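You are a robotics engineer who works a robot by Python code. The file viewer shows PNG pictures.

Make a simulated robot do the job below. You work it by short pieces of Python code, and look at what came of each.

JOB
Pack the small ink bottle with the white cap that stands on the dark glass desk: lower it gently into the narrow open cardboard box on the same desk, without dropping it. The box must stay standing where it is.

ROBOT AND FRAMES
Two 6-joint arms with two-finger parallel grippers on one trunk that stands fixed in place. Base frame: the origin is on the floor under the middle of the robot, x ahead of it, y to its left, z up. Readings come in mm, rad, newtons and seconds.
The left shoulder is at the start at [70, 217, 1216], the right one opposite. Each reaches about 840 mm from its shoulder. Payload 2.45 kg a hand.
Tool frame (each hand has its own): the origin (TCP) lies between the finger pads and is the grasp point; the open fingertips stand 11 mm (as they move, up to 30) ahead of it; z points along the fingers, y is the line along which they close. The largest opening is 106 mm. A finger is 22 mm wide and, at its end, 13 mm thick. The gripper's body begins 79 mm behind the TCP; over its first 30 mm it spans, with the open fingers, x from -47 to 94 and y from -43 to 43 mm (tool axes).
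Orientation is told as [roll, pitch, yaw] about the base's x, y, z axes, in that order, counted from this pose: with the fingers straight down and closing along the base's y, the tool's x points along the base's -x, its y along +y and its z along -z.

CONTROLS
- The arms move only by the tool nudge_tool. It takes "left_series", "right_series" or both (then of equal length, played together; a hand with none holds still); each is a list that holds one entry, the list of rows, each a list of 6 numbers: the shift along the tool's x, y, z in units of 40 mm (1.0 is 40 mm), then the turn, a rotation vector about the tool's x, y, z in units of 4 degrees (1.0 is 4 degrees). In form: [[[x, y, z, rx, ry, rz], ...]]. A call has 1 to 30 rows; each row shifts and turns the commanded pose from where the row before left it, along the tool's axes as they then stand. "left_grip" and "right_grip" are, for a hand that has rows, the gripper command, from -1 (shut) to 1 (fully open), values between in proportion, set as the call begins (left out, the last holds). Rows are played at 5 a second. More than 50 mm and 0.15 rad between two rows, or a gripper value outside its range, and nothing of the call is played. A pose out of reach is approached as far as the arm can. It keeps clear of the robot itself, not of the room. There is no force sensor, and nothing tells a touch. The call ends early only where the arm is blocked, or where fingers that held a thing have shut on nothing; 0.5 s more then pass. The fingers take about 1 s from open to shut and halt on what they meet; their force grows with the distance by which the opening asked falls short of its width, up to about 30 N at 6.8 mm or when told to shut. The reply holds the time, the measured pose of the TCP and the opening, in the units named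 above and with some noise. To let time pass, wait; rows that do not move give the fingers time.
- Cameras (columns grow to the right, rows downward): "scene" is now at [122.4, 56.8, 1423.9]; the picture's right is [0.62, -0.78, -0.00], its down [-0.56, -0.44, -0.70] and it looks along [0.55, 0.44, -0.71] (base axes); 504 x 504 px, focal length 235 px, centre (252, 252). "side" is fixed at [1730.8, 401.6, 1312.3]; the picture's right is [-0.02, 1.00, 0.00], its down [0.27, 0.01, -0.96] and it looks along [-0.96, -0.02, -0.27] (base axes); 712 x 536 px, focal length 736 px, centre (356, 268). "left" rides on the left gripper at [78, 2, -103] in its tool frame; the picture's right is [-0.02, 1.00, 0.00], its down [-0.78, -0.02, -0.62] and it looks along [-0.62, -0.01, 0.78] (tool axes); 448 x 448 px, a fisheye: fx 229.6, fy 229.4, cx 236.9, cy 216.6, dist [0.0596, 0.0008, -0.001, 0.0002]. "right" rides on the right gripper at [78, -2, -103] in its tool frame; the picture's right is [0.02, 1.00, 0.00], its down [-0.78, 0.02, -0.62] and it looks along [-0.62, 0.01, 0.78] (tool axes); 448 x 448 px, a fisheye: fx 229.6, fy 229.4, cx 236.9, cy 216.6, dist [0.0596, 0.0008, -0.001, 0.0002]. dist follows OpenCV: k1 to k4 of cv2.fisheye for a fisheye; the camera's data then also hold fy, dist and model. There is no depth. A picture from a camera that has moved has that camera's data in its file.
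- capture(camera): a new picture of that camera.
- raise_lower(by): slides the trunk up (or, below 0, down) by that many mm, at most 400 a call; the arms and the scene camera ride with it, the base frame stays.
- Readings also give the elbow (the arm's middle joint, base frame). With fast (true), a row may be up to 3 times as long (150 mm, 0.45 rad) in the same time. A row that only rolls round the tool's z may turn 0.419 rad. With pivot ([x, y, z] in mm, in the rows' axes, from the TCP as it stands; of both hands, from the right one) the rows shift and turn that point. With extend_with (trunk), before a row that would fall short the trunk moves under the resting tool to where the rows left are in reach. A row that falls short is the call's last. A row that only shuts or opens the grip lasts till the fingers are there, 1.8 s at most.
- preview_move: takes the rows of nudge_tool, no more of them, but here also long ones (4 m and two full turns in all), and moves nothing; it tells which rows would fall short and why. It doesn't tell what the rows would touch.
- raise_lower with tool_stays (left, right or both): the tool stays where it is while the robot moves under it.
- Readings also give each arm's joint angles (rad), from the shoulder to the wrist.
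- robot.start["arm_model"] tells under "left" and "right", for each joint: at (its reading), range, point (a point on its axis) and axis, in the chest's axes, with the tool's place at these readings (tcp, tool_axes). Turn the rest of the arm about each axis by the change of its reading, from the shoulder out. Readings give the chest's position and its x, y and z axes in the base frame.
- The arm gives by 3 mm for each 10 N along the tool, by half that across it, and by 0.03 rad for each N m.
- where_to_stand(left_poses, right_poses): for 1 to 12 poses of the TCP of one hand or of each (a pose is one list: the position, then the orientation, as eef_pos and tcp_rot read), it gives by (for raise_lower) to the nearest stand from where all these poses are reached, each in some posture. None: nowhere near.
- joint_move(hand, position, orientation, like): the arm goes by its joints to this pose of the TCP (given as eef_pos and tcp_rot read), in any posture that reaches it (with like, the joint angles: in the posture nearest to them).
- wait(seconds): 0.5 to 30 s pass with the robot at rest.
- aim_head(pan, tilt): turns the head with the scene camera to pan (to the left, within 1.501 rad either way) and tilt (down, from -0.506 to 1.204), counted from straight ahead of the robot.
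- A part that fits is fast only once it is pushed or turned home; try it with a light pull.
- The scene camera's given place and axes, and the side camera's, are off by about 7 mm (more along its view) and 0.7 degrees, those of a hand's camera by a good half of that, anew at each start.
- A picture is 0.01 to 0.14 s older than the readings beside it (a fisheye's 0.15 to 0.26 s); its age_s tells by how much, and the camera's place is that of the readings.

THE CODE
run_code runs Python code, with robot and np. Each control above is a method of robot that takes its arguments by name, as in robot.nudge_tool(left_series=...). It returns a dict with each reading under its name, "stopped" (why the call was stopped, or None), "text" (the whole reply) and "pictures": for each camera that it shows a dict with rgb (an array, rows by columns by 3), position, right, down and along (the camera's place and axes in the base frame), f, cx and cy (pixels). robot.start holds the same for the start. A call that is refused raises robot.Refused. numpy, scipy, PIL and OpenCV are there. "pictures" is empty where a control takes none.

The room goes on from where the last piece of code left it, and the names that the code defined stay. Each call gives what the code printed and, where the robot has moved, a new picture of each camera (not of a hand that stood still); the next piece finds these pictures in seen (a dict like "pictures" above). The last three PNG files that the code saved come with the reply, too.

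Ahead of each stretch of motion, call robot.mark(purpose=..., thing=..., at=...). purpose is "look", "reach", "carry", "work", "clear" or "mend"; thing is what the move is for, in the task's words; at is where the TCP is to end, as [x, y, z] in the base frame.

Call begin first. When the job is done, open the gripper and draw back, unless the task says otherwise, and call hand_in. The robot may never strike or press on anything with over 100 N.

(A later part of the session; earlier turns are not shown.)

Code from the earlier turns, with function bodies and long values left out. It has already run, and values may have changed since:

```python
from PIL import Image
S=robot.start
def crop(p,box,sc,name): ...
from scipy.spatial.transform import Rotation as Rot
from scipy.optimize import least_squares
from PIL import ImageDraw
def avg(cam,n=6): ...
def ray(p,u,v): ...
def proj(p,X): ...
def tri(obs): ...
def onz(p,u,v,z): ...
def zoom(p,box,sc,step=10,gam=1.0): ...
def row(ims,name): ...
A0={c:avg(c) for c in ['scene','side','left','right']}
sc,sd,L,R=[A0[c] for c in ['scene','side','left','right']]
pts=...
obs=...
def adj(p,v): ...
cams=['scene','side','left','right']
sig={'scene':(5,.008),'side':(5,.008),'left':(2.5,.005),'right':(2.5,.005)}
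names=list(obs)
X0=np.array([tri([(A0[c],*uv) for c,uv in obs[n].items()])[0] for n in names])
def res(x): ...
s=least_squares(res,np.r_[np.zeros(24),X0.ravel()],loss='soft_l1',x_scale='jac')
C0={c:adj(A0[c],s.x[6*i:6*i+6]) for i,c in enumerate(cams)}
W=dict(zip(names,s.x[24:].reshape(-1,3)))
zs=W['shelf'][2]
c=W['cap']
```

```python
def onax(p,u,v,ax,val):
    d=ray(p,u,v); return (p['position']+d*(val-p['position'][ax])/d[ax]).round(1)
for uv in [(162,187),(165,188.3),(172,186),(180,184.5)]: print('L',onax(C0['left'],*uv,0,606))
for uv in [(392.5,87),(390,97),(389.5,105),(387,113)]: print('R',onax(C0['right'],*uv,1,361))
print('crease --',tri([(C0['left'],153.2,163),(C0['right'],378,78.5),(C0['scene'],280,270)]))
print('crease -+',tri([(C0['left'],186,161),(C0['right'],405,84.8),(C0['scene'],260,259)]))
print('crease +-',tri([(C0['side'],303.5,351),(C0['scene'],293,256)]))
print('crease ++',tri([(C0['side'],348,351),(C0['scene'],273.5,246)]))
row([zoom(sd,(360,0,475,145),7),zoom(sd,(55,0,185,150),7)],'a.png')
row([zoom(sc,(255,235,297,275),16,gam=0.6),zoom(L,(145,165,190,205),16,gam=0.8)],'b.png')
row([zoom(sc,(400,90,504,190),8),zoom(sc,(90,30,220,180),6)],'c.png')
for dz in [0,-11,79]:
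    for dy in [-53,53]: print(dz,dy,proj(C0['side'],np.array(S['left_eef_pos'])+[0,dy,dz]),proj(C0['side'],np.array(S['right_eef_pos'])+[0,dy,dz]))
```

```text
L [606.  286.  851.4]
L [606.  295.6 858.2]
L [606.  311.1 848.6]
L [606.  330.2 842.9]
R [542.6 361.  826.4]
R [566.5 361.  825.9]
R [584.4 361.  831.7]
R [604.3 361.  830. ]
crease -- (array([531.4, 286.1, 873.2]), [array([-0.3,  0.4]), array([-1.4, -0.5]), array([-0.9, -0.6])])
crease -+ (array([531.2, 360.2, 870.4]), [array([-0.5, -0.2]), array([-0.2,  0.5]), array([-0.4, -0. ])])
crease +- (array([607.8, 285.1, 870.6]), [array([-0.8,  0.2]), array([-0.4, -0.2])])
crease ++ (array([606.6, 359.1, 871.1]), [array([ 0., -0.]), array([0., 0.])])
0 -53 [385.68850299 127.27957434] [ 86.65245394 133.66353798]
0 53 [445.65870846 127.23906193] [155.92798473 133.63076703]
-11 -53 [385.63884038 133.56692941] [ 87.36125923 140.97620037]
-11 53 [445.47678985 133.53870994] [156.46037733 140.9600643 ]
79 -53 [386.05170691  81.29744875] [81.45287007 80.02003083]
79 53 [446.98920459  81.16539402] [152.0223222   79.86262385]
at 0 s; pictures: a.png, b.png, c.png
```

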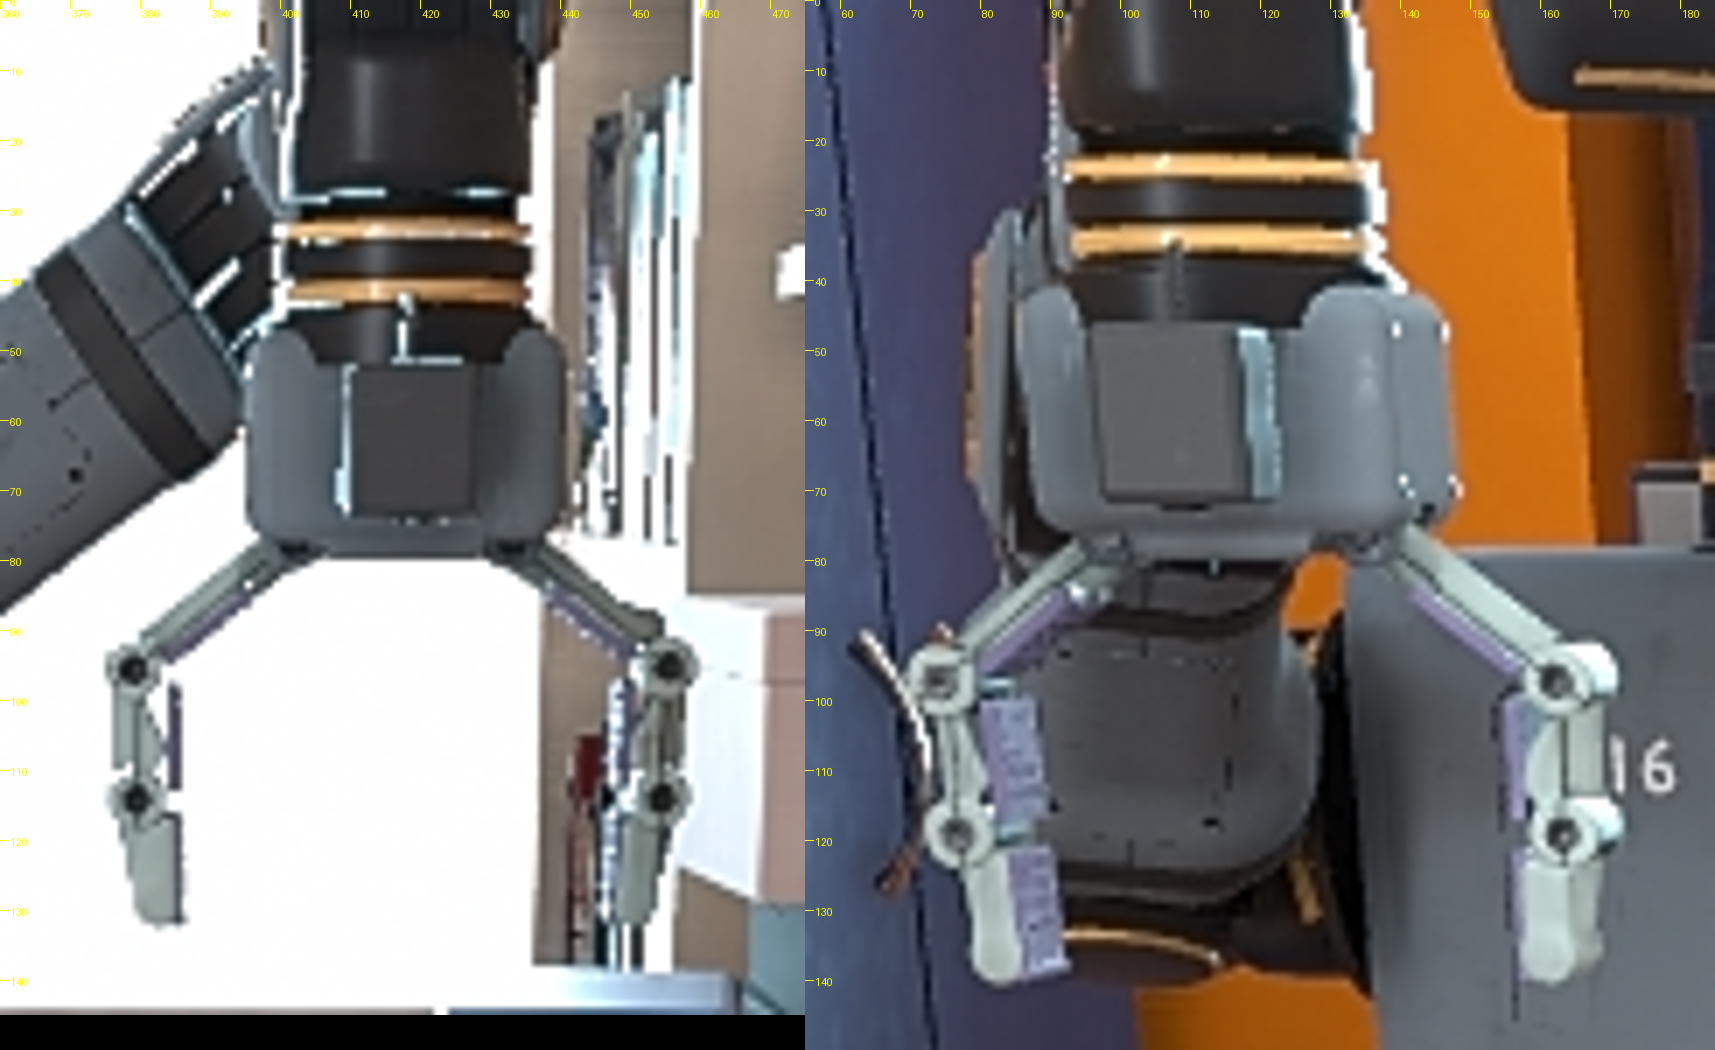

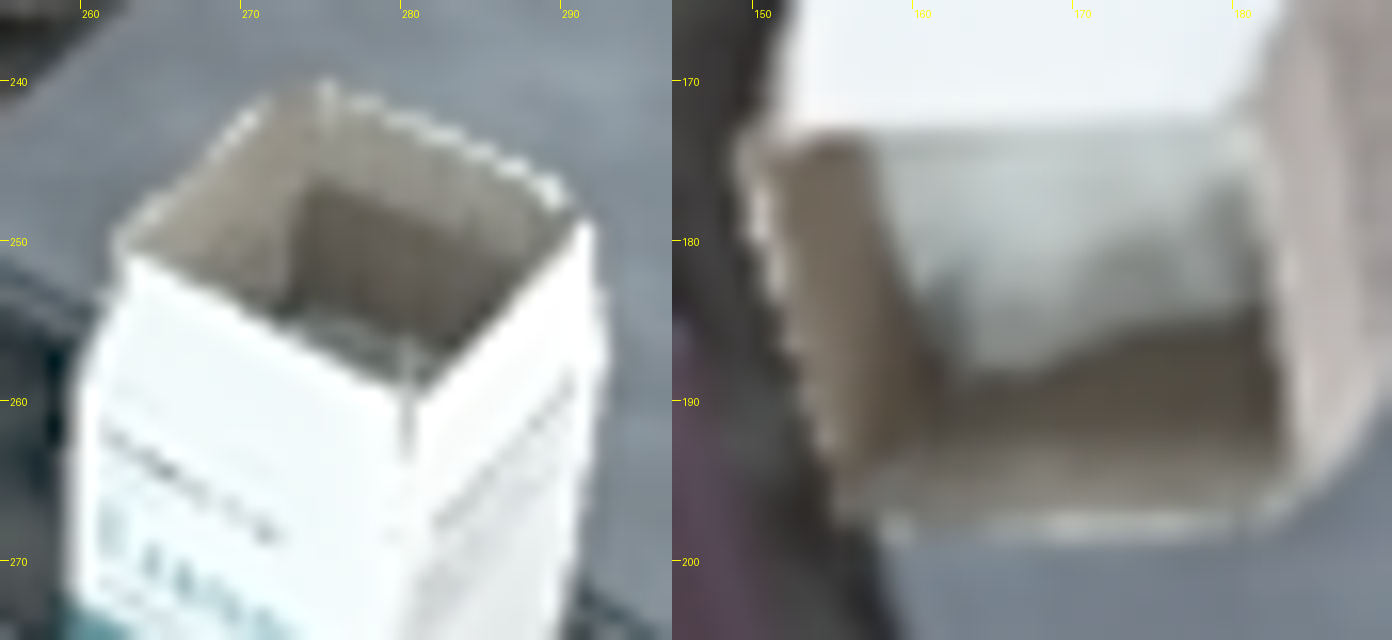

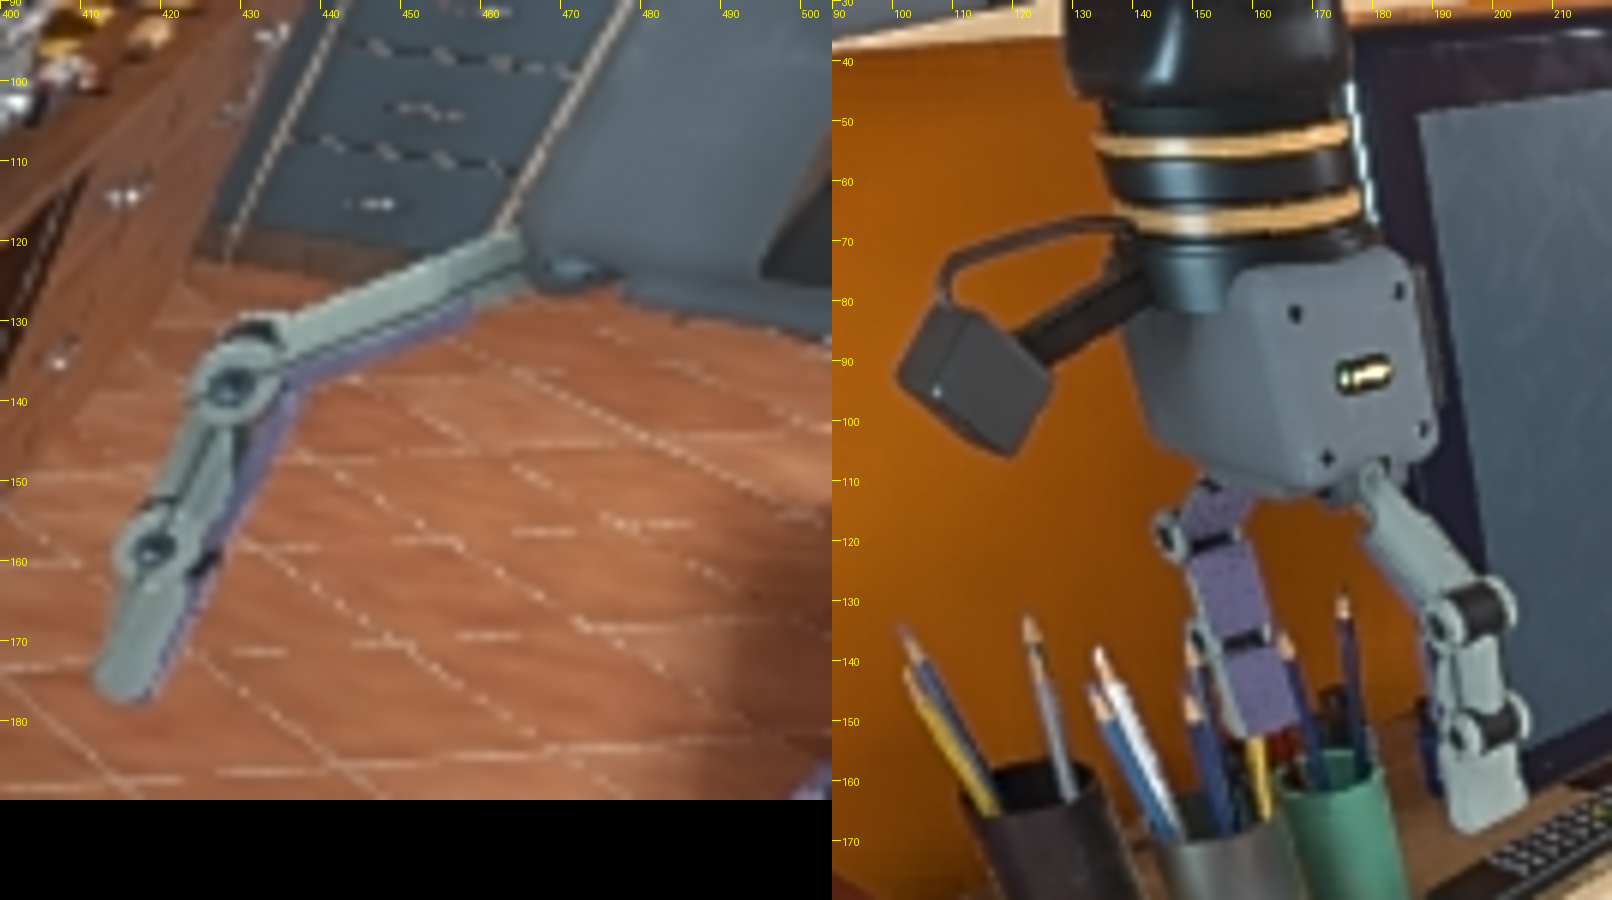

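```python
row([zoom(sc,(330,180,470,360),5,step=20),zoom(R,(180,60,320,300),4,step=20)],'a.png')
zoom(sd,(0,260,420,536),3,step=20).save('b.png')
cs,cd,cl,cr=[C0[c] for c in cams]
print('mouse',tri([(cs,219.5,301),(cl,195,80),(cd,367,335),(cr,408,14)]))
for uv in [(190,58),(201,101),(179,75),(211,82)]: print('mouse edge',onz(cl,*uv,800))
print('lamp base',tri([(cs,150,299),(cd,463,335),(cl,288,25)]))
print('lamp stem',tri([(cs,132.5,268),(cd,466.5,265.5)]))
for uv in [(256,106),(273,106),(276,175),(261,176),(289,100),(306,102),(294,171),(279,170)]: print('remote',onz(cl,*uv,772))
print('stand',tri([(cs,186,202),(cd,620,362)]), onax(cd,610,386,0,620), onax(cs,186,202,0,620))
M=S['arm_model']
def fk(q,side='left',dz=0,allp=False):
    m=M[side];Rm=np.eye(3);t=np.zeros(3);P=[]
    for i in range(7):
        p=np.array(m['point'][i]);a=np.array(m['axis'][i]);P.append(Rm@p+t)
        if not a.any(): continue
        Ri=Rot.from_rotvec(a/np.linalg.norm(a)*(q[i]-m['at'][i])).as_matrix()
        t=t+Rm@(p-Ri@p);Rm=Rm@Ri
    CA=np.array(S['chest axes']).T;c=np.array(S['chest position'])+[0,0,dz]
    tcp=CA@(Rm@np.array(m['tcp'])+t)+c;T=CA@Rm@np.array(m['tool_axes']).T
    if allp: return tcp,T,np.array([CA@p+c for p in P])
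    return tcp,T
R0=np.diag([-1.,1,-1])
def ori(rpy): return Rot.from_euler('xyz',rpy).as_matrix()@R0
def rpy(T): return Rot.from_matrix(T@R0.T).as_euler('xyz')
idx=[0,1,3,4,5,6]
def ik(p,T,q0,side='left',dz=0):
    rg=np.array(M[side]['range'])[idx]
    def f(x):
        q=np.zeros(7);q[idx]=x;a,B=fk(q,side,dz);return np.r_[a-p,200*Rot.from_matrix(B@T.T).as_rotvec()]
    s=least_squares(f,np.clip(np.array(q0)[idx],rg[:,0]+1e-4,rg[:,1]-1e-4),bounds=(rg[:,0],rg[:,1]))
    q=np.zeros(7);q[idx]=s.x;return q,np.linalg.norm(s.fun)
print(fk(S['left_joint angles']),fk(S['right_joint angles'],'right'))
np.set_printoptions(suppress=True,precision=3,linewidth=150)
for tilt in [30,45,48,50,52,55]:
  for yaw in [40,50]:
    T=ori([0,-np.radians(tilt),np.radians(yaw)]);p=np.array([688,715.5,775])-T@[5,0,25]
    q,e=ik(p,T,[1.1,.66,0,.6,0,-.8,0],dz=-200)
    print(tilt,yaw,p,q,round(e,1),robot.where_to_stand(left_poses=[list(p)+list(rpy(T))])['text'])
```

```text
mouse (array([366.6, 385.5, 806.9]), [array([ 0.3, -0.4]), array([-0.8, -1.5]), array([-1.2,  1.5]), array([1.8, 0.9])])
mouse edge [322.7 378.9 800. ]
mouse edge [417.9 394.9 800. ]
mouse edge [356.7 352.1 800. ]
mouse edge [377.3 419.5 800. ]
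lamp base (array([249.1, 589. , 766.7]), [array([ 1.1, -0.5]), array([-1. ,  0.4]), array([ 1.6, -1.6])])
lamp stem (array([246.4, 592.9, 919.7]), [array([-0.1, -0.1]), array([-0.2,  0.2])])
remote [438.7 517.3 772. ]
remote [438.3 557.1 772. ]
remote [624.  574.9 772. ]
remote [626.8 534.  772. ]
remote [422.9 594.1 772. ]
remote [425.7 635.3 772. ]
remote [611.6 623.5 772. ]
remote [608.7 582.  772. ]
stand (array([606. , 803.6, 858.6]), [array([0.7, 0.9]), array([ 2. , -2.2])]) [620.  783.5 818.8] [620.  829.  845.6]
(array([ 401.93912145,  470.2731831 , 1218.56575213]), array([[-1.00001743e+00, -2.69703351e-04,  3.19841135e-03],
       [-2.95501568e-04,  1.00000951e+00,  1.78388545e-03],
       [-3.20009887e-03,  1.78118926e-03, -1.00002684e+00]])) (array([ 602.93750693,   13.86191476, 1224.58410491]), array([[-1.00001350e+00, -8.47987822e-04,  1.62104350e-03],
       [-8.64503276e-04,  1.00000465e+00,  1.27547433e-03],
       [-1.62233503e-03,  1.27380322e-03, -1.00001868e+00]]))
30 40 [681.742 710.249 799.151] [ 1.354  0.678  0.     0.191  0.114 -0.936  0.04 ] 42.0 by: None
30 50 [682.749 709.242 799.151] [ 1.358  0.652  0.     0.191 -0.003 -0.945  0.266] 43.7 by: None
45 40 [677.166 706.41  796.213] [ 1.301  0.673  0.     0.191  0.127 -0.747  0.056] 6.3 by: None
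45 50 [678.91  704.666 796.213] [ 1.309  0.629  0.     0.191 -0.1   -0.769  0.362] 9.4 by: None
48 40 [676.331 705.708 795.444] [ 1.25   0.674  0.     0.246  0.145 -0.727  0.071] 0.0 by: None
48 50 [678.208 703.831 795.444] [ 1.296  0.623  0.     0.191 -0.13  -0.728  0.394] 3.3 by: None
50 40 [675.791 705.256 794.9  ] [ 1.103  0.688  0.     0.446  0.197 -0.773  0.123] 0.0 by: None
50 50 [677.756 703.291 794.9  ] [ 1.222  0.624  0.     0.29  -0.114 -0.745  0.416] 0.0 by: None
52 40 [675.267 704.816 794.332] [ 1.024  0.698  0.     0.542  0.216 -0.769  0.16 ] 0.0 by: None
52 50 [677.316 702.767 794.332] [ 1.108  0.632  0.     0.447 -0.08  -0.78   0.446] 0.0 by: None
55 40 [674.509 704.18  793.435] [ 0.934  0.709  0.     0.64   0.225 -0.742  0.213] 0.0 by: None
55 50 [676.68  702.009 793.435] [ 1.01   0.639  0.     0.567 -0.079 -0.776  0.497] 0.0 by: None
at 0 s; pictures: scene, side, a.png, b.png
```

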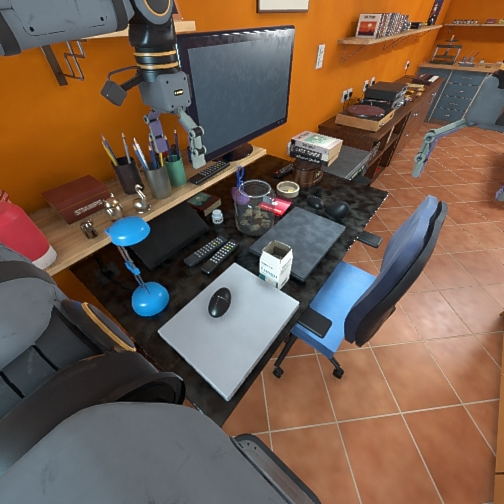

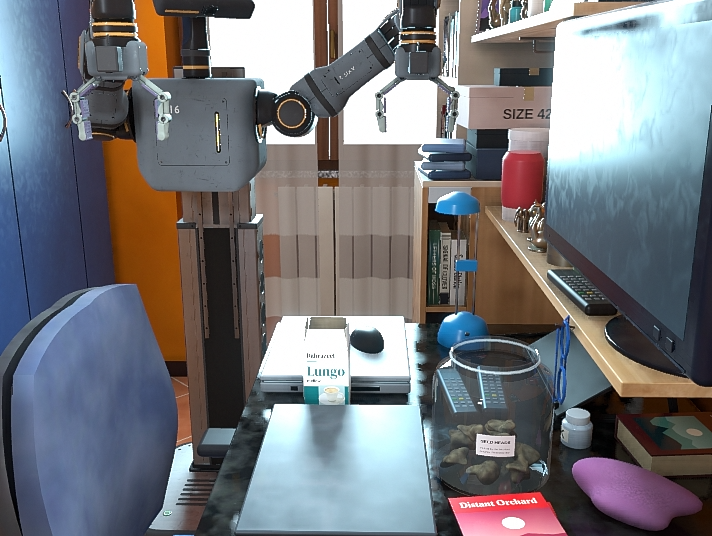

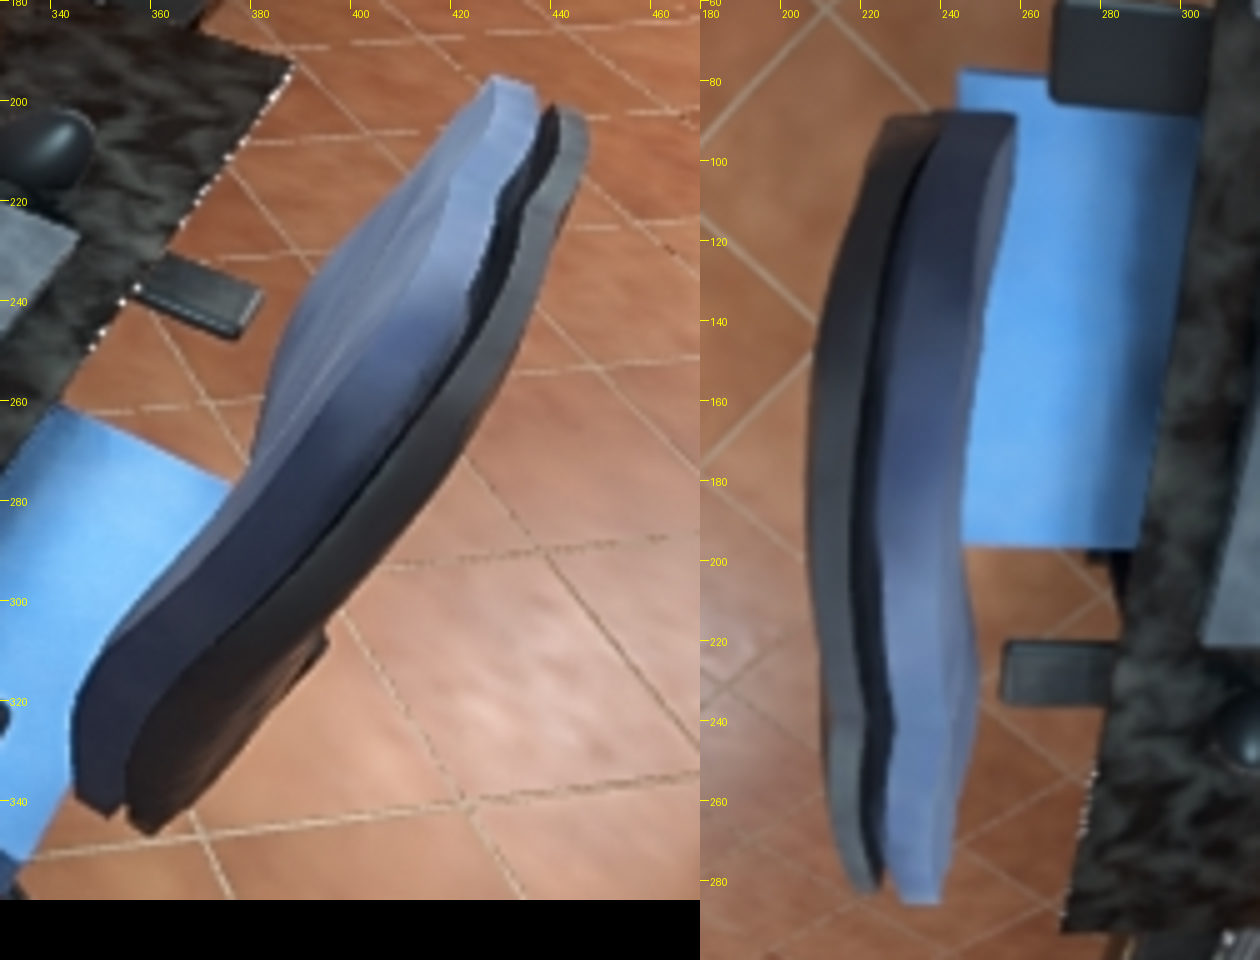

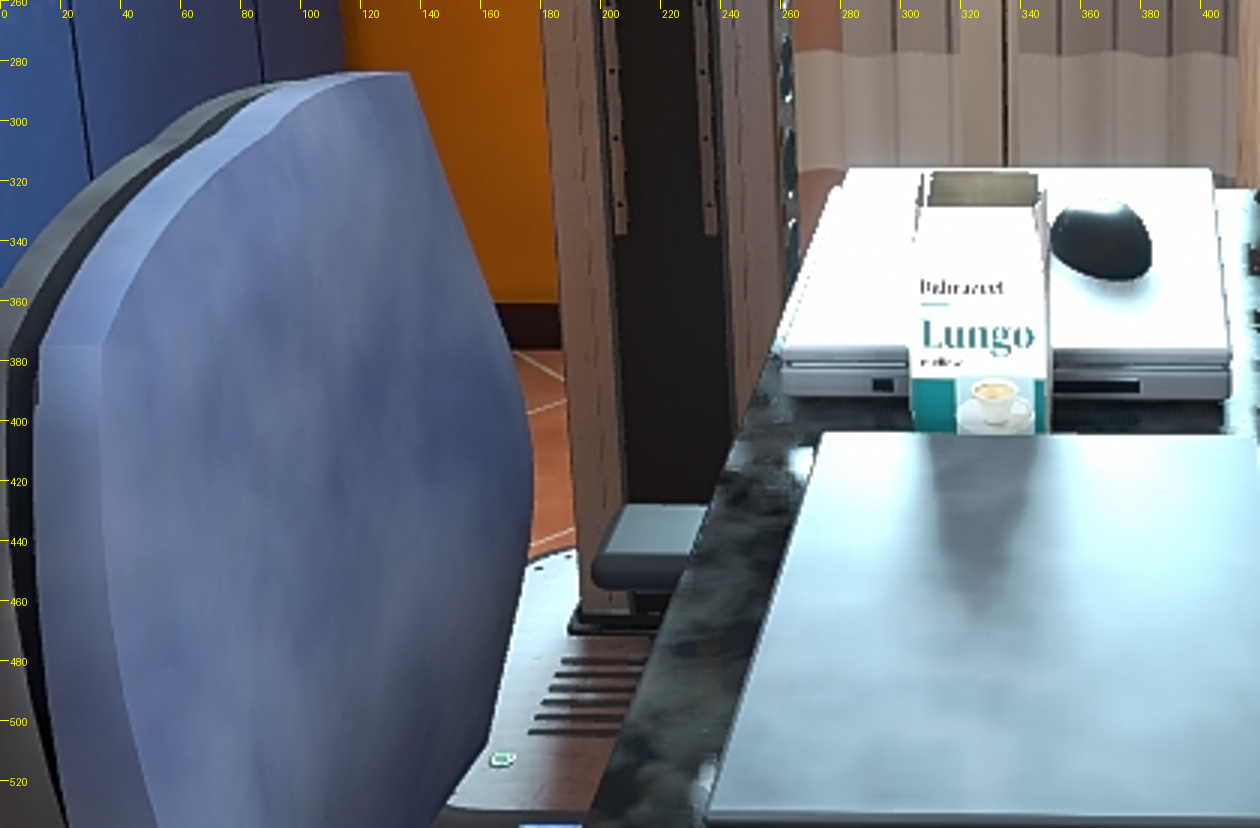

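```python
print('chair near',tri([(cs,346,319),(cr,258.8,88.5),(cd,136.5,284.3)]))
print('chair near2',tri([(cr,258.8,88.5),(cd,136.5,284.3)]))
print('chair far',tri([(cs,428.5,195),(cr,240,286),(cd,33.5,375)]))
for uv in [(120,285),(100,292),(80,307),(60,326),(45,347)]: print(onax(cd,*uv,1,45),onax(cd,*uv,1,35))
for tilt in [52,56,60,65,70,80,90]:
  for yaw in [30,40,50]:
    T=ori([0,-np.radians(tilt),np.radians(yaw)]);p=np.array([688,715.5,775])-T@[5,0,25]
    print(tilt,yaw,robot.where_to_stand(left_poses=[list(p)+list(rpy(T))])['text'])
for p in [[570,322,905],[570,322,980],[570,450,823]]:
  for yaw in [0,45]:
    print(p,yaw,robot.where_to_stand(left_poses=[p+[0,0,np.radians(yaw)]])['text'])
def rel(p0,T0,p1,T1):
    return list(T0.T@(np.array(p1)-p0)/40)+list(np.degrees(Rot.from_matrix(T0.T@T1).as_rotvec())/4)
p0=np.array(S['left_eef_pos']);T0=ori(S['left_tcp_rot'])
T=ori([0,-np.radians(52),np.radians(40)]);p=np.array([688,715.5,775])-T@[5,0,25]
r=robot.preview_move(left_series=[[rel(p0,T0,p,T)]]);print(r['text'],r.keys())
r=robot.preview_move(left_series=[[rel(p0,T0,p+[0,0,220],T)]]);print(r['text'])
```

```text
chair near (array([530.2,  35.1, 934.2]), [array([ 22.7, -15.8]), array([ -7.4, -28.6]), array([24.6, 14.7])])
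chair near2 (array([576. ,  28.5, 976.4]), [array([-11.8,   3.4]), array([11. , -1.4])])
chair far (array([1001.1,   31.5,  997.9]), [array([-0.8,  0.1]), array([-0.1, -0. ]), array([-1.8, -0.7])])
[ 748.4   45.  1023.8] [ 720.8   35.  1015.6]
[ 823.1   45.  1036.4] [ 797.6   35.  1028.6]
[ 890.1   45.  1037.9] [ 866.4   35.  1030.1]
[ 949.6   45.  1034.9] [ 927.7   35.  1027. ]
[ 991.4   45.  1025.7] [ 970.6   35.  1017.6]
52 30 by: None
52 40 by: None
52 50 by: None
56 30 by: None
56 40 by: None
56 50 by: None
60 30 by: -300.0
60 40 by: -300.0
60 50 by: None
65 30 by: -300.0
65 40 by: -300.0
65 50 by: -300.0
70 30 by: -300.0
70 40 by: -300.0
70 50 by: -300.0
80 30 by: -400.0
80 40 by: -400.0
80 50 by: -400.0
solution.py:74: UserWarning: Gimbal lock detected. Setting third angle to zero since it is not possible to uniquely determine all angles.
90 30 by: -400.0
90 40 by: -400.0
90 50 by: -400.0
[570, 322, 905] 0 by: 100.0
[570, 322, 905] 45 by: 100.0
[570, 322, 980] 0 by: 100.0
[570, 322, 980] 45 by: 100.0
[570, 450, 823] 0 by: -100.0
[570, 450, 823] 45 by: -100.0
left hand would fall short: row 1 (row 1: joint 1 at its end (1 is at the shoulder); short by 146.0 mm and 0.297 rad; the last pose is in reach with the trunk moved by -150.0 mm; with extend_with the robot looks for a place from which the rows are in reach) dict_keys(['stopped', 'text', 'left hand would fall short', 'pictures'])
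left hand would fall short: row 1 (row 1: joint 1 at its end (1 is at the shoulder); short by 18.0 mm and 0.052 rad; another posture of the arm reaches the last pose; with extend_with the robot looks for a place from which the rows are in reach)
at 0 s; pictures: scene, side
```

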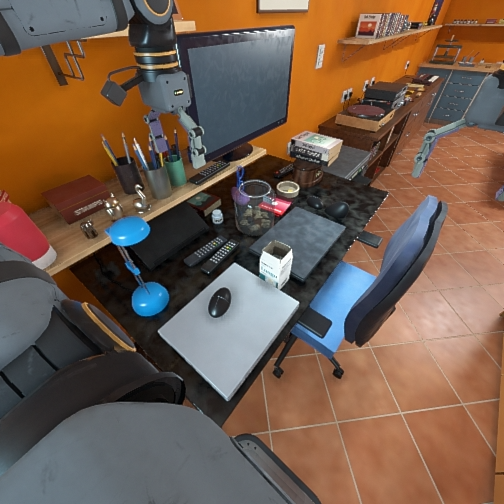

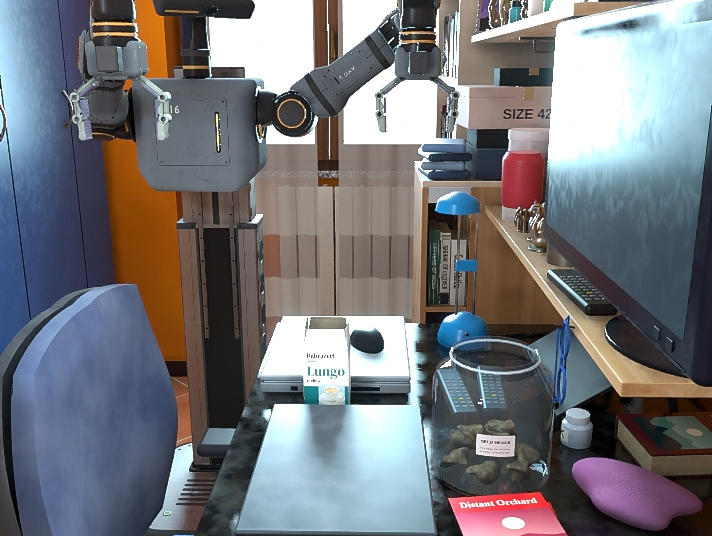

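```python
row([zoom(sd,(440,0,640,130),4,step=20),zoom(sc,(0,0,230,130),4,step=20)],'a.png')
print('upper shelf',tri([(cs,195,21),(cd,573,3)]),tri([(cs,195.5,30),(cd,573,16)]))
for uv in [(100.5,92),(107,80.5),(127,93),(119.5,106),(108,72)]:
    print([ (T0.T@(onax(cs,*uv,1,p0[1]+dy)-p0)).round(1) for dy in (-11,0,11)])
print('cam',proj(cs,L['position']))
# finger landmarks, tool frame
for n,o in {'k2R':[(cs,191.8,133.5),(cl,75.5,264.5)],'k1R':[(cs,195,153),(cl,104.5,216)],'k2L':[(cs,145.5,119.5),(cl,398,259.5)],'k1L':[(cs,150,136.5),(cl,366,211.5)]}.items():
    X,e=tri(o);print(n,(T0.T@(X-p0)).round(1),e)
row([zoom(L,(50,170,170,300),7),zoom(L,(305,170,425,300),7)],'b.png')
zoom(sd,(130,0,470,220),4,step=20).save('c.png')
```

```text
upper shelf (array([ 663.1,  669.7, 1403.6]), [array([0.1, 1.5]), array([ 0.1, -2. ])]) (array([ 662.4,  671.2, 1387.2]), [array([0.1, 1.6]), array([ 0.2, -2.2])])
[array([ 112.8,  -10.7, -129. ]), array([ 108.2,    0.3, -127. ]), array([ 103.5,   11.2, -124.9])]
[array([  98.3,  -10.7, -140.1]), array([  93.3,    0.3, -138.3]), array([  88.3,   11.3, -136.6])]
[array([  75.8,  -10.8, -121.8]), array([  70.2,    0.2, -119.6]), array([  64.5,   11.2, -117.3])]
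[array([  93.7,  -10.8, -108.4]), array([  88.5,    0.2, -105.8]), array([  83.4,   11.2, -103.2])]
[array([  92.8,  -10.7, -148.8]), array([  87.6,    0.3, -147.3]), array([  82.4,   11.3, -145.8])]
cam [127.126 105.703]
k2R [ 12.7 -64.  -57.6] [array([-0.3,  0.9]), array([-0.6,  3.6])]
k1R [ 13.3 -64.5 -25.3] [array([-0.2,  0.3]), array([-0.2,  1. ])]
k2L [ 21.6  56.9 -61.8] [array([ 0.1, -0.1]), array([ 0.1, -0.6])]
k1L [ 20.2  59.1 -30.7] [array([ 0.6, -0.5]), array([ 1.2, -3.4])]
at 0 s; pictures: a.png, b.png, c.png
```

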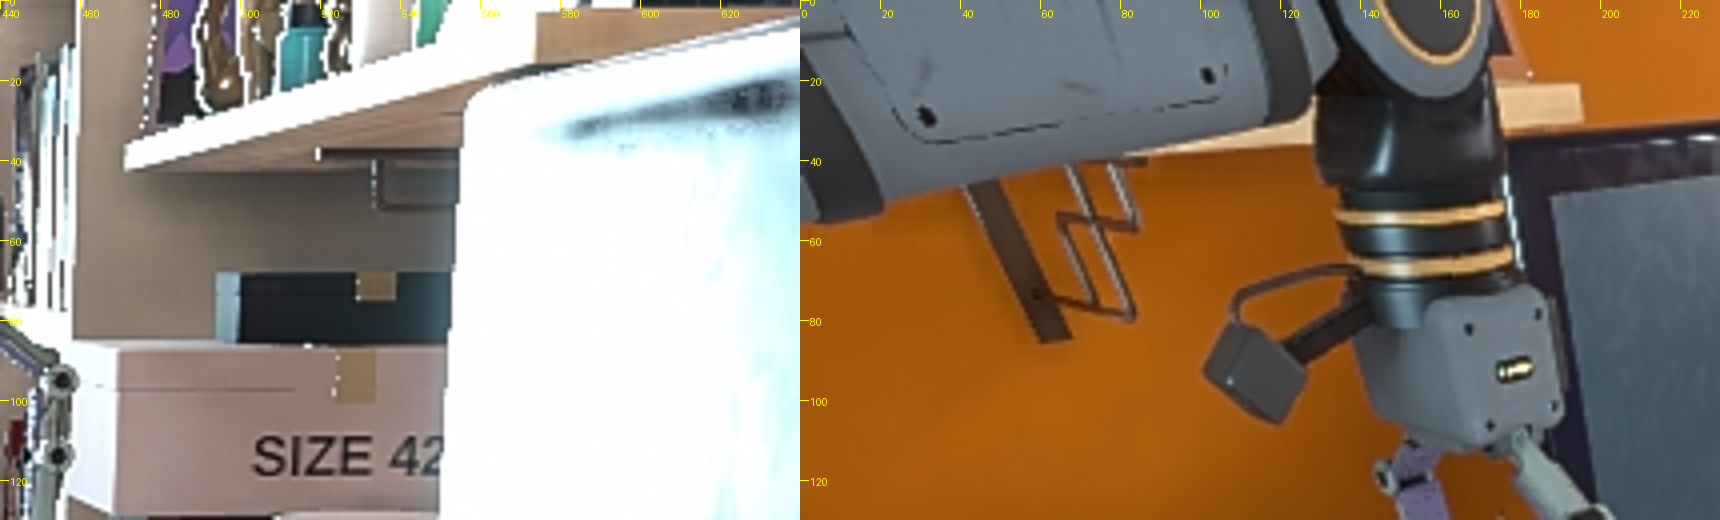

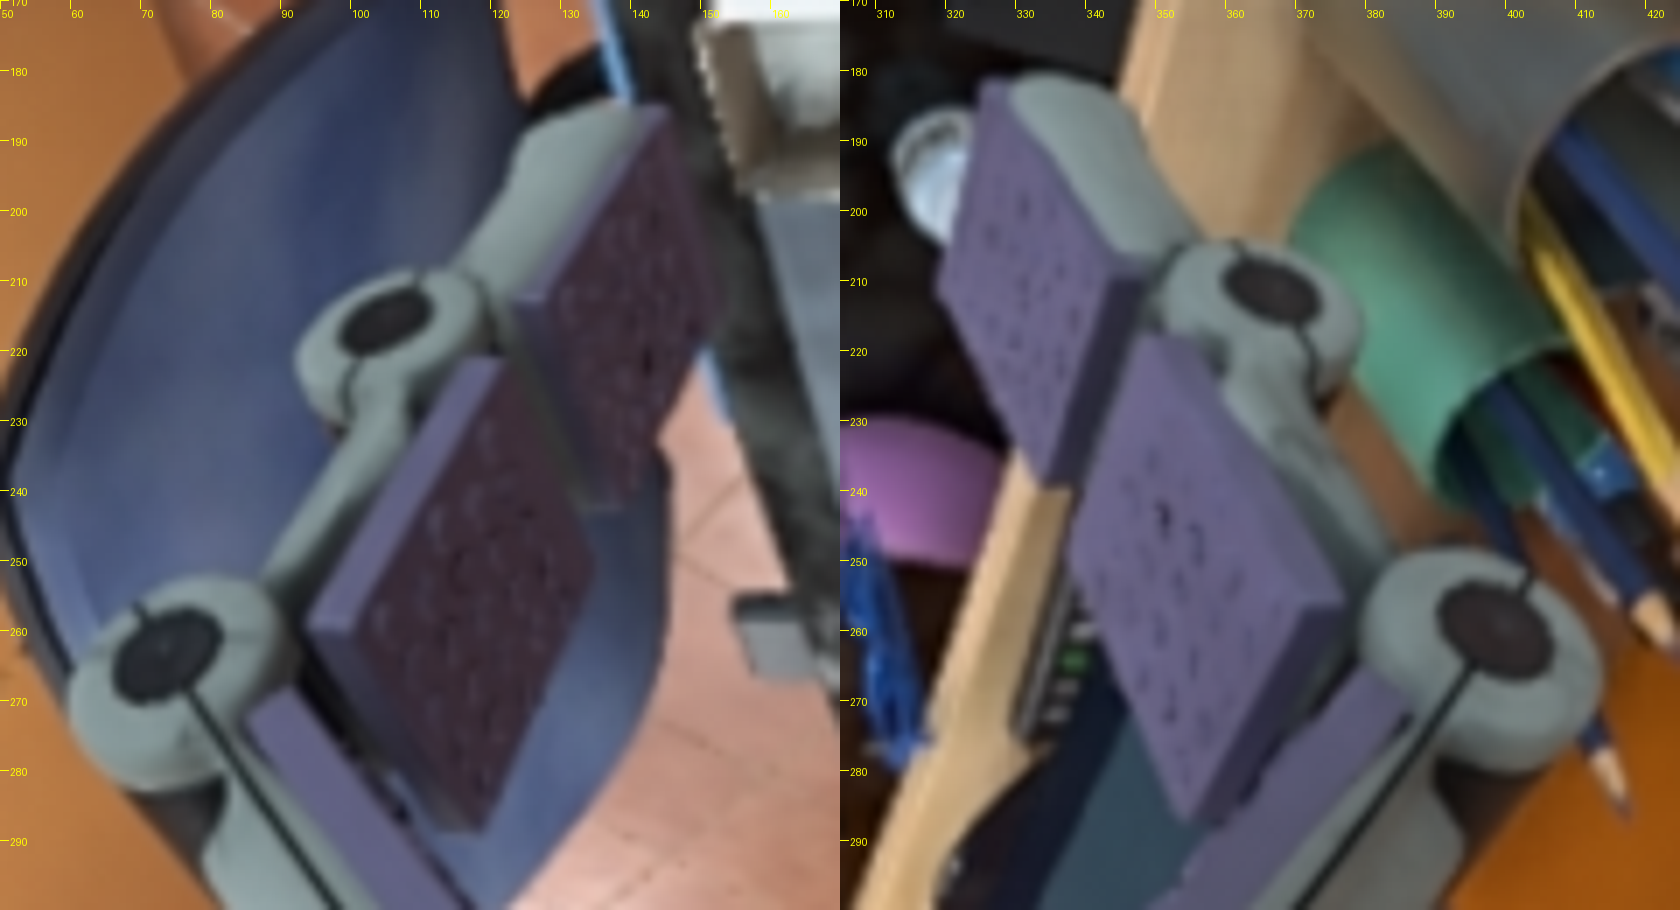

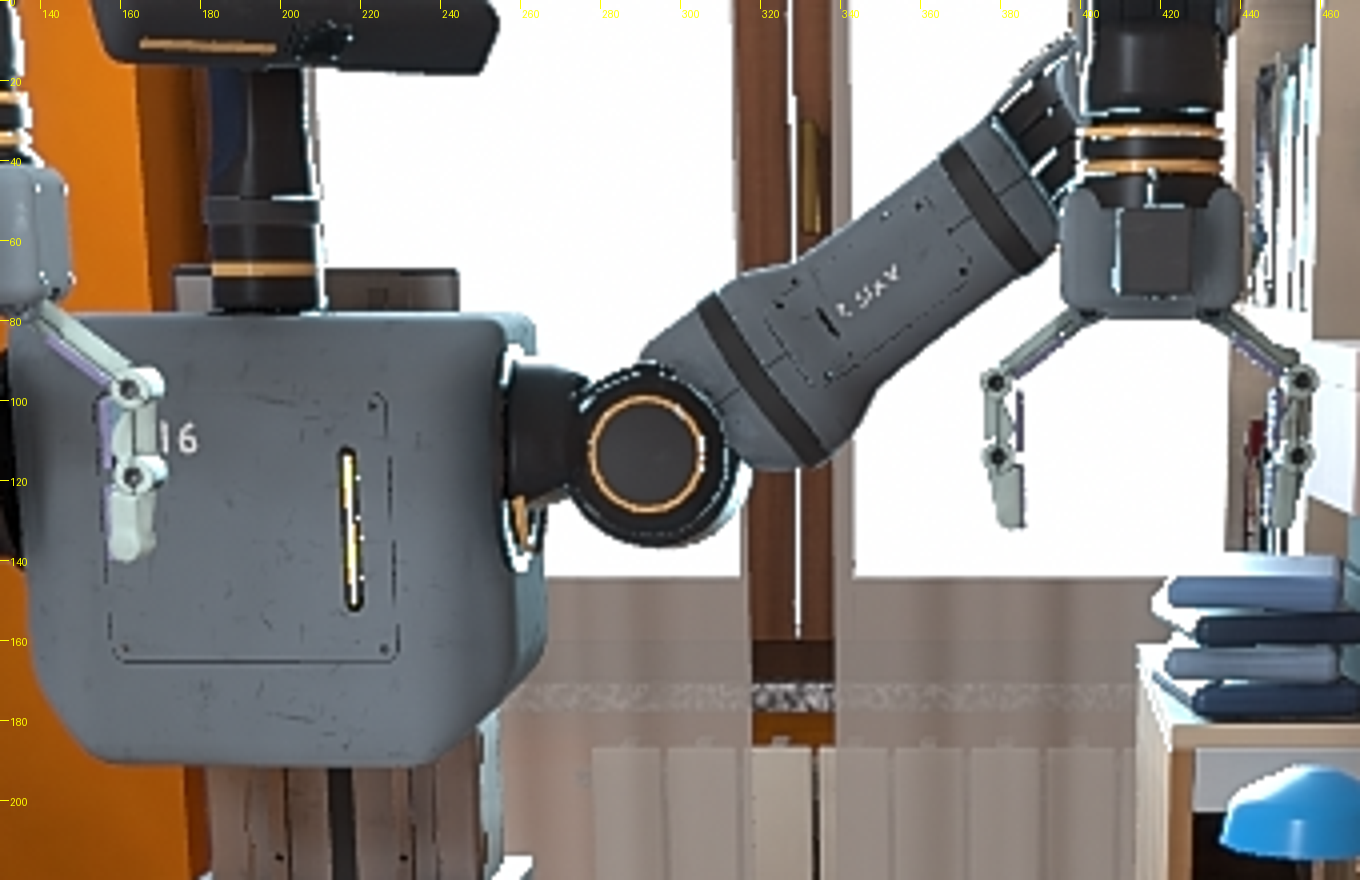

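```python
def dbox(P,lo,hi):
    d=np.maximum(np.array(lo)-P,P-np.array(hi));return np.linalg.norm(np.maximum(d,0),axis=1)+np.minimum(d.max(1),0)
def dcyl(P,c,r,z0,z1):
    d=np.stack([np.hypot(P[:,0]-c[0],P[:,1]-c[1])-r,np.maximum(z0-P[:,2],P[:,2]-z1)],1);return np.linalg.norm(np.maximum(d,0),axis=1)+np.minimum(d.max(1),0)
def dstand(P):
    Q=(P-[0,700,772])@Rot.from_euler('x',35,degrees=True).as_matrix();return dbox(Q,[322,0,-15],[622,220,0])
OB={'desk':lambda P:dbox(P,[130,160,700],[1300,950,755]),'shelf':lambda P:dbox(P,[-50,668,970],[990,950,987]),
'ushelf':lambda P:dbox(P,[-300,668,1385],[665,950,1550]),'mon':lambda P:dbox(P,[593,663,1040],[1200,730,1385]),
'stuff':lambda P:dbox(P,[-50,695,987],[600,900,1200]),'lamp':lambda P:dcyl(P,(281,567),58,1025,1080),'stem':lambda P:dcyl(P,(246,593),25,755,1060),
'lbase':lambda P:dcyl(P,(249,589),60,755,815),'jar':lambda P:dcyl(P,(773,569),85,755,935),'glasses':lambda P:dcyl(P,(791,655),25,870,1000),
'box':lambda P:dbox(P,[531,285,755],[608,361,907]),'slap':lambda P:dbox(P,[160,195,755],[525,467,791]),'mouse':lambda P:dbox(P,[315,352,790],[420,420,826]),
'dlap':lambda P:dbox(P,[618,240,755],[966,478,783]),'rem':lambda P:dbox(P,[423,520,755],[627,635,776]),'stand':dstand,'book':lambda P:dbox(P,[668,778,755],[792,950,792])}
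def body(q,dz,w=106):
    p,T,J=fk(q,dz=dz,allp=True);P=[];r=[];n=[]
    def seg(a,b,rad,name,k=8):
        for s in np.linspace(0,1,k):P.append(a+(b-a)*s);r.append(rad);n.append(name)
    seg(J[1],J[3],52,'upper');seg(J[3],J[4],48,'elbow',3);seg(J[4],J[5],44,'fore');f=lambda *v:p+T@np.array(v,float)
    seg(J[5],f(0,0,-135),35,'wrist')
    for x in(-28,20):
        for y in(-25,25):seg(f(x,y,-97),f(x,y,-120),21,'body',2)
    seg(f(83,0,-115),f(97,0,-129),17,'cam',2)
    ky=w/2+13.5;kz=-85+np.sqrt(51**2-(ky-26.5)**2)
    for sg in(-1,1):
        for x in(-5,5):
            seg(f(x,sg*26,-85),f(x,sg*ky,kz),8,'fing',4);seg(f(x,sg*ky,kz),f(x,sg*ky,kz+33),8,'fing',3);seg(f(x,sg*(ky-6),kz+36),f(x,sg*(ky-7),kz+58),8,'tip',3)
    return np.array(P),np.array(r),n
def clear(qs,dzs,w=106,lim=45):
    best={}
    for i,(q,dz) in enumerate(zip(qs,np.broadcast_to(dzs,len(qs)))):
        P,r,n=body(q,dz,w)
        for k,f in OB.items():
            d=f(P)-r;j=d.argmin()
            if d[j]<best.get(k,(1e9,))[0]:best[k]=(round(d[j]),n[j],i)
    return {k:v for k,v in best.items() if v[0]<lim}
def TT(tilt,yaw): return ori([0,-np.radians(tilt),np.radians(yaw)])
def line(pa,Ta,pb,Tb,q0,dz,n=10):
    qs=[];q=q0;em=0;rv=Rot.from_matrix(Tb@Ta.T).as_rotvec()
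    for s in np.linspace(0,1,n):
        q,e=ik(np.array(pa)+(np.array(pb)-pa)*s,Rot.from_rotvec(rv*s).as_matrix()@Ta,q,dz=dz);qs.append(q);em=max(em,e)
    return np.array(qs),round(em,1)
qs0=np.array(S['left_joint angles'])
for pA in [(500,440,1120),(520,480,1120),(540,500,1110),(560,520,1100),(570,560,1080)]:
  for tl in (52,):
    qA,e=ik(np.array(pA),TT(tl,42),[.4,.7,0,1.5,.3,-1,0])
    path=[qs0+(qA-qs0)*s for s in np.linspace(0,1,21)]
    print(pA,qA,round(e,1),clear(path,0,lim=80),'| lower',clear([qA]*5,np.linspace(0,-170,5),lim=80))
    print('   mid',fk(path[10])[0])
for dz in(-150,-170,-190):
  for tl,zc in[(50,791),(52,791),(52,770),(54,770)]:
    T=TT(tl,42);p=np.array([688,715.5,zc])-T@[11,0,30]
    q,e=ik(p,T,[1.1,.66,0,.6,0,-.8,0],dz=dz);J=fk(q,dz=dz,allp=True)[2]
    print(dz,tl,zc,p,q,round(e,1),round(np.linalg.norm(J[5]-J[1]),1),clear([q],dz,70))
```

```text
(500, 440, 1120) [ 0.287  1.134  0.     2.241  0.491 -1.764  1.093] 0.0 {'lamp': (49, 'elbow', 20)} | lower {'lamp': (25, 'elbow', 3), 'stem': (69, 'elbow', 2), 'box': (42, 'tip', 4)}
   mid [ 431.453  502.266 1102.198]
(520, 480, 1120) [ 0.262  1.257  0.     2.112  0.579 -1.6    1.099] 0.0 {'lamp': (58, 'elbow', 20)} | lower {'lamp': (6, 'elbow', 3), 'stem': (50, 'elbow', 4), 'box': (69, 'fing', 4)}
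   mid [ 442.54   519.273 1115.411]
(540, 500, 1110) [ 0.315  1.124  0.     2.009  0.482 -1.581  0.966] 0.0 {'lamp': (33, 'elbow', 20), 'stem': (75, 'elbow', 20)} | lower {'lamp': (1, 'elbow', 2), 'stem': (51, 'elbow', 4), 'box': (78, 'fing', 4)}
   mid [ 453.434  533.013 1111.323]
(560, 520, 1100) [ 0.369  1.023  0.     1.899  0.407 -1.541  0.856] 0.0 {'lamp': (17, 'elbow', 20), 'stem': (67, 'elbow', 19)} | lower {'lamp': (-1, 'elbow', 1), 'stem': (54, 'elbow', 2), 'slap': (71, 'upper', 4)}
   mid [ 464.298  547.872 1110.282]
(570, 560, 1080) [ 0.332  1.072  0.     1.776  0.448 -1.393  0.837] 0.0 {'mon': (71, 'tip', 20), 'stuff': (58, 'tip', 14), 'lamp': (5, 'elbow', 20), 'stem': (57, 'elbow', 20)} | lower {'shelf': (52, 'tip', 2), 'mon': (71, 'tip', 0), 'stuff': (78, 'tip', 0), 'lamp': (-17, 'elbow', 1), 'stem': (35, 'elbow', 2), 'jar': (73, 'tip', 4)}
   mid [ 473.196  566.514 1113.777]
-150 50 791 [676.176 704.854 818.71 ] [ 1.162  0.66   0.     0.285  0.118 -0.661  0.168] 0.0 622.0 {'desk': (40, 'tip', 0), 'shelf': (31, 'wrist', 0), 'jar': (24, 'fing', 0), 'rem': (34, 'cam', 0), 'stand': (16, 'fing', 0), 'book': (28, 'tip', 0)}
-150 52 791 [675.465 704.213 818.138] [ 1.04   0.67   0.     0.448  0.149 -0.691  0.218] 0.0 617.6 {'desk': (39, 'tip', 0), 'shelf': (35, 'body', 0), 'jar': (24, 'fing', 0), 'rem': (28, 'cam', 0), 'stand': (15, 'fing', 0), 'book': (29, 'tip', 0)}
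-150 52 770 [675.465 704.213 797.138] [ 1.1    0.653  0.     0.296  0.123 -0.587  0.199] 0.0 621.9 {'desk': (18, 'tip', 0), 'shelf': (43, 'fore', 0), 'jar': (24, 'fing', 0), 'rem': (7, 'cam', 0), 'stand': (7, 'fing', 0), 'book': (24, 'tip', 0)}
-150 54 770 [674.768 703.586 796.533] [ 0.993  0.661  0.     0.437  0.139 -0.606  0.252] 0.0 618.0 {'desk': (18, 'tip', 0), 'jar': (24, 'fing', 0), 'rem': (1, 'cam', 0), 'stand': (6, 'fing', 0), 'book': (24, 'tip', 0)}
-170 50 791 [676.176 704.854 818.71 ] [ 1.116  0.674  0.     0.414  0.139 -0.754  0.182] 0.0 618.8 {'desk': (40, 'tip', 0), 'shelf': (31, 'wrist', 0), 'jar': (24, 'fing', 0), 'rem': (34, 'cam', 0), 'stand': (16, 'fing', 0), 'book': (28, 'tip', 0)}
-170 52 791 [675.465 704.213 818.138] [ 1.029  0.683  0.     0.523  0.158 -0.758  0.222] 0.0 614.2 {'desk': (39, 'tip', 0), 'shelf': (35, 'body', 0), 'jar': (24, 'fing', 0), 'rem': (28, 'cam', 0), 'stand': (15, 'fing', 0), 'book': (29, 'tip', 0)}
-170 52 770 [675.465 704.213 797.138] [ 1.042  0.669  0.     0.443  0.148 -0.687  0.218] 0.0 617.8 {'desk': (18, 'tip', 0), 'shelf': (43, 'fore', 0), 'jar': (24, 'fing', 0), 'rem': (7, 'cam', 0), 'stand': (7, 'fing', 0), 'book': (24, 'tip', 0)}
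-170 54 770 [674.768 703.586 796.533] [ 0.968  0.676  0.     0.532  0.154 -0.682  0.259] 0.0 613.7 {'desk': (18, 'tip', 0), 'jar': (24, 'fing', 0), 'rem': (1, 'cam', 0), 'stand': (6, 'fing', 0), 'book': (24, 'tip', 0)}
-190 50 791 [676.176 704.854 818.71 ] [ 1.112  0.683  0.     0.479  0.144 -0.816  0.183] 0.0 616.3 {'desk': (40, 'tip', 0), 'shelf': (31, 'wrist', 0), 'jar': (24, 'fing', 0), 'rem': (34, 'cam', 0), 'stand': (16, 'fing', 0), 'book': (28, 'tip', 0)}
-190 52 791 [675.465 704.213 818.138] [ 1.034  0.693  0.     0.573  0.162 -0.813  0.219] 0.0 611.4 {'desk': (39, 'tip', 0), 'shelf': (35, 'body', 0), 'jar': (24, 'fing', 0), 'rem': (28, 'cam', 0), 'stand': (15, 'fing', 0), 'book': (29, 'tip', 0)}
-190 52 770 [675.465 704.213 797.138] [ 1.029  0.682  0.     0.52   0.158 -0.755  0.222] 0.0 614.3 {'desk': (18, 'tip', 0), 'shelf': (43, 'fore', 0), 'jar': (24, 'fing', 0), 'rem': (7, 'cam', 0), 'stand': (7, 'fing', 0), 'book': (24, 'tip', 0)}
-190 54 770 [674.768 703.586 796.533] [ 0.963  0.69   0.     0.596  0.164 -0.743  0.259] 0.0 610.0 {'desk': (18, 'tip', 0), 'jar': (24, 'fing', 0), 'mouse': (40, 'elbow', 0), 'rem': (1, 'cam', 0), 'stand': (6, 'fing', 0), 'book': (24, 'tip', 0)}
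at 0 s; pictures: none, as the robot has not moved
```

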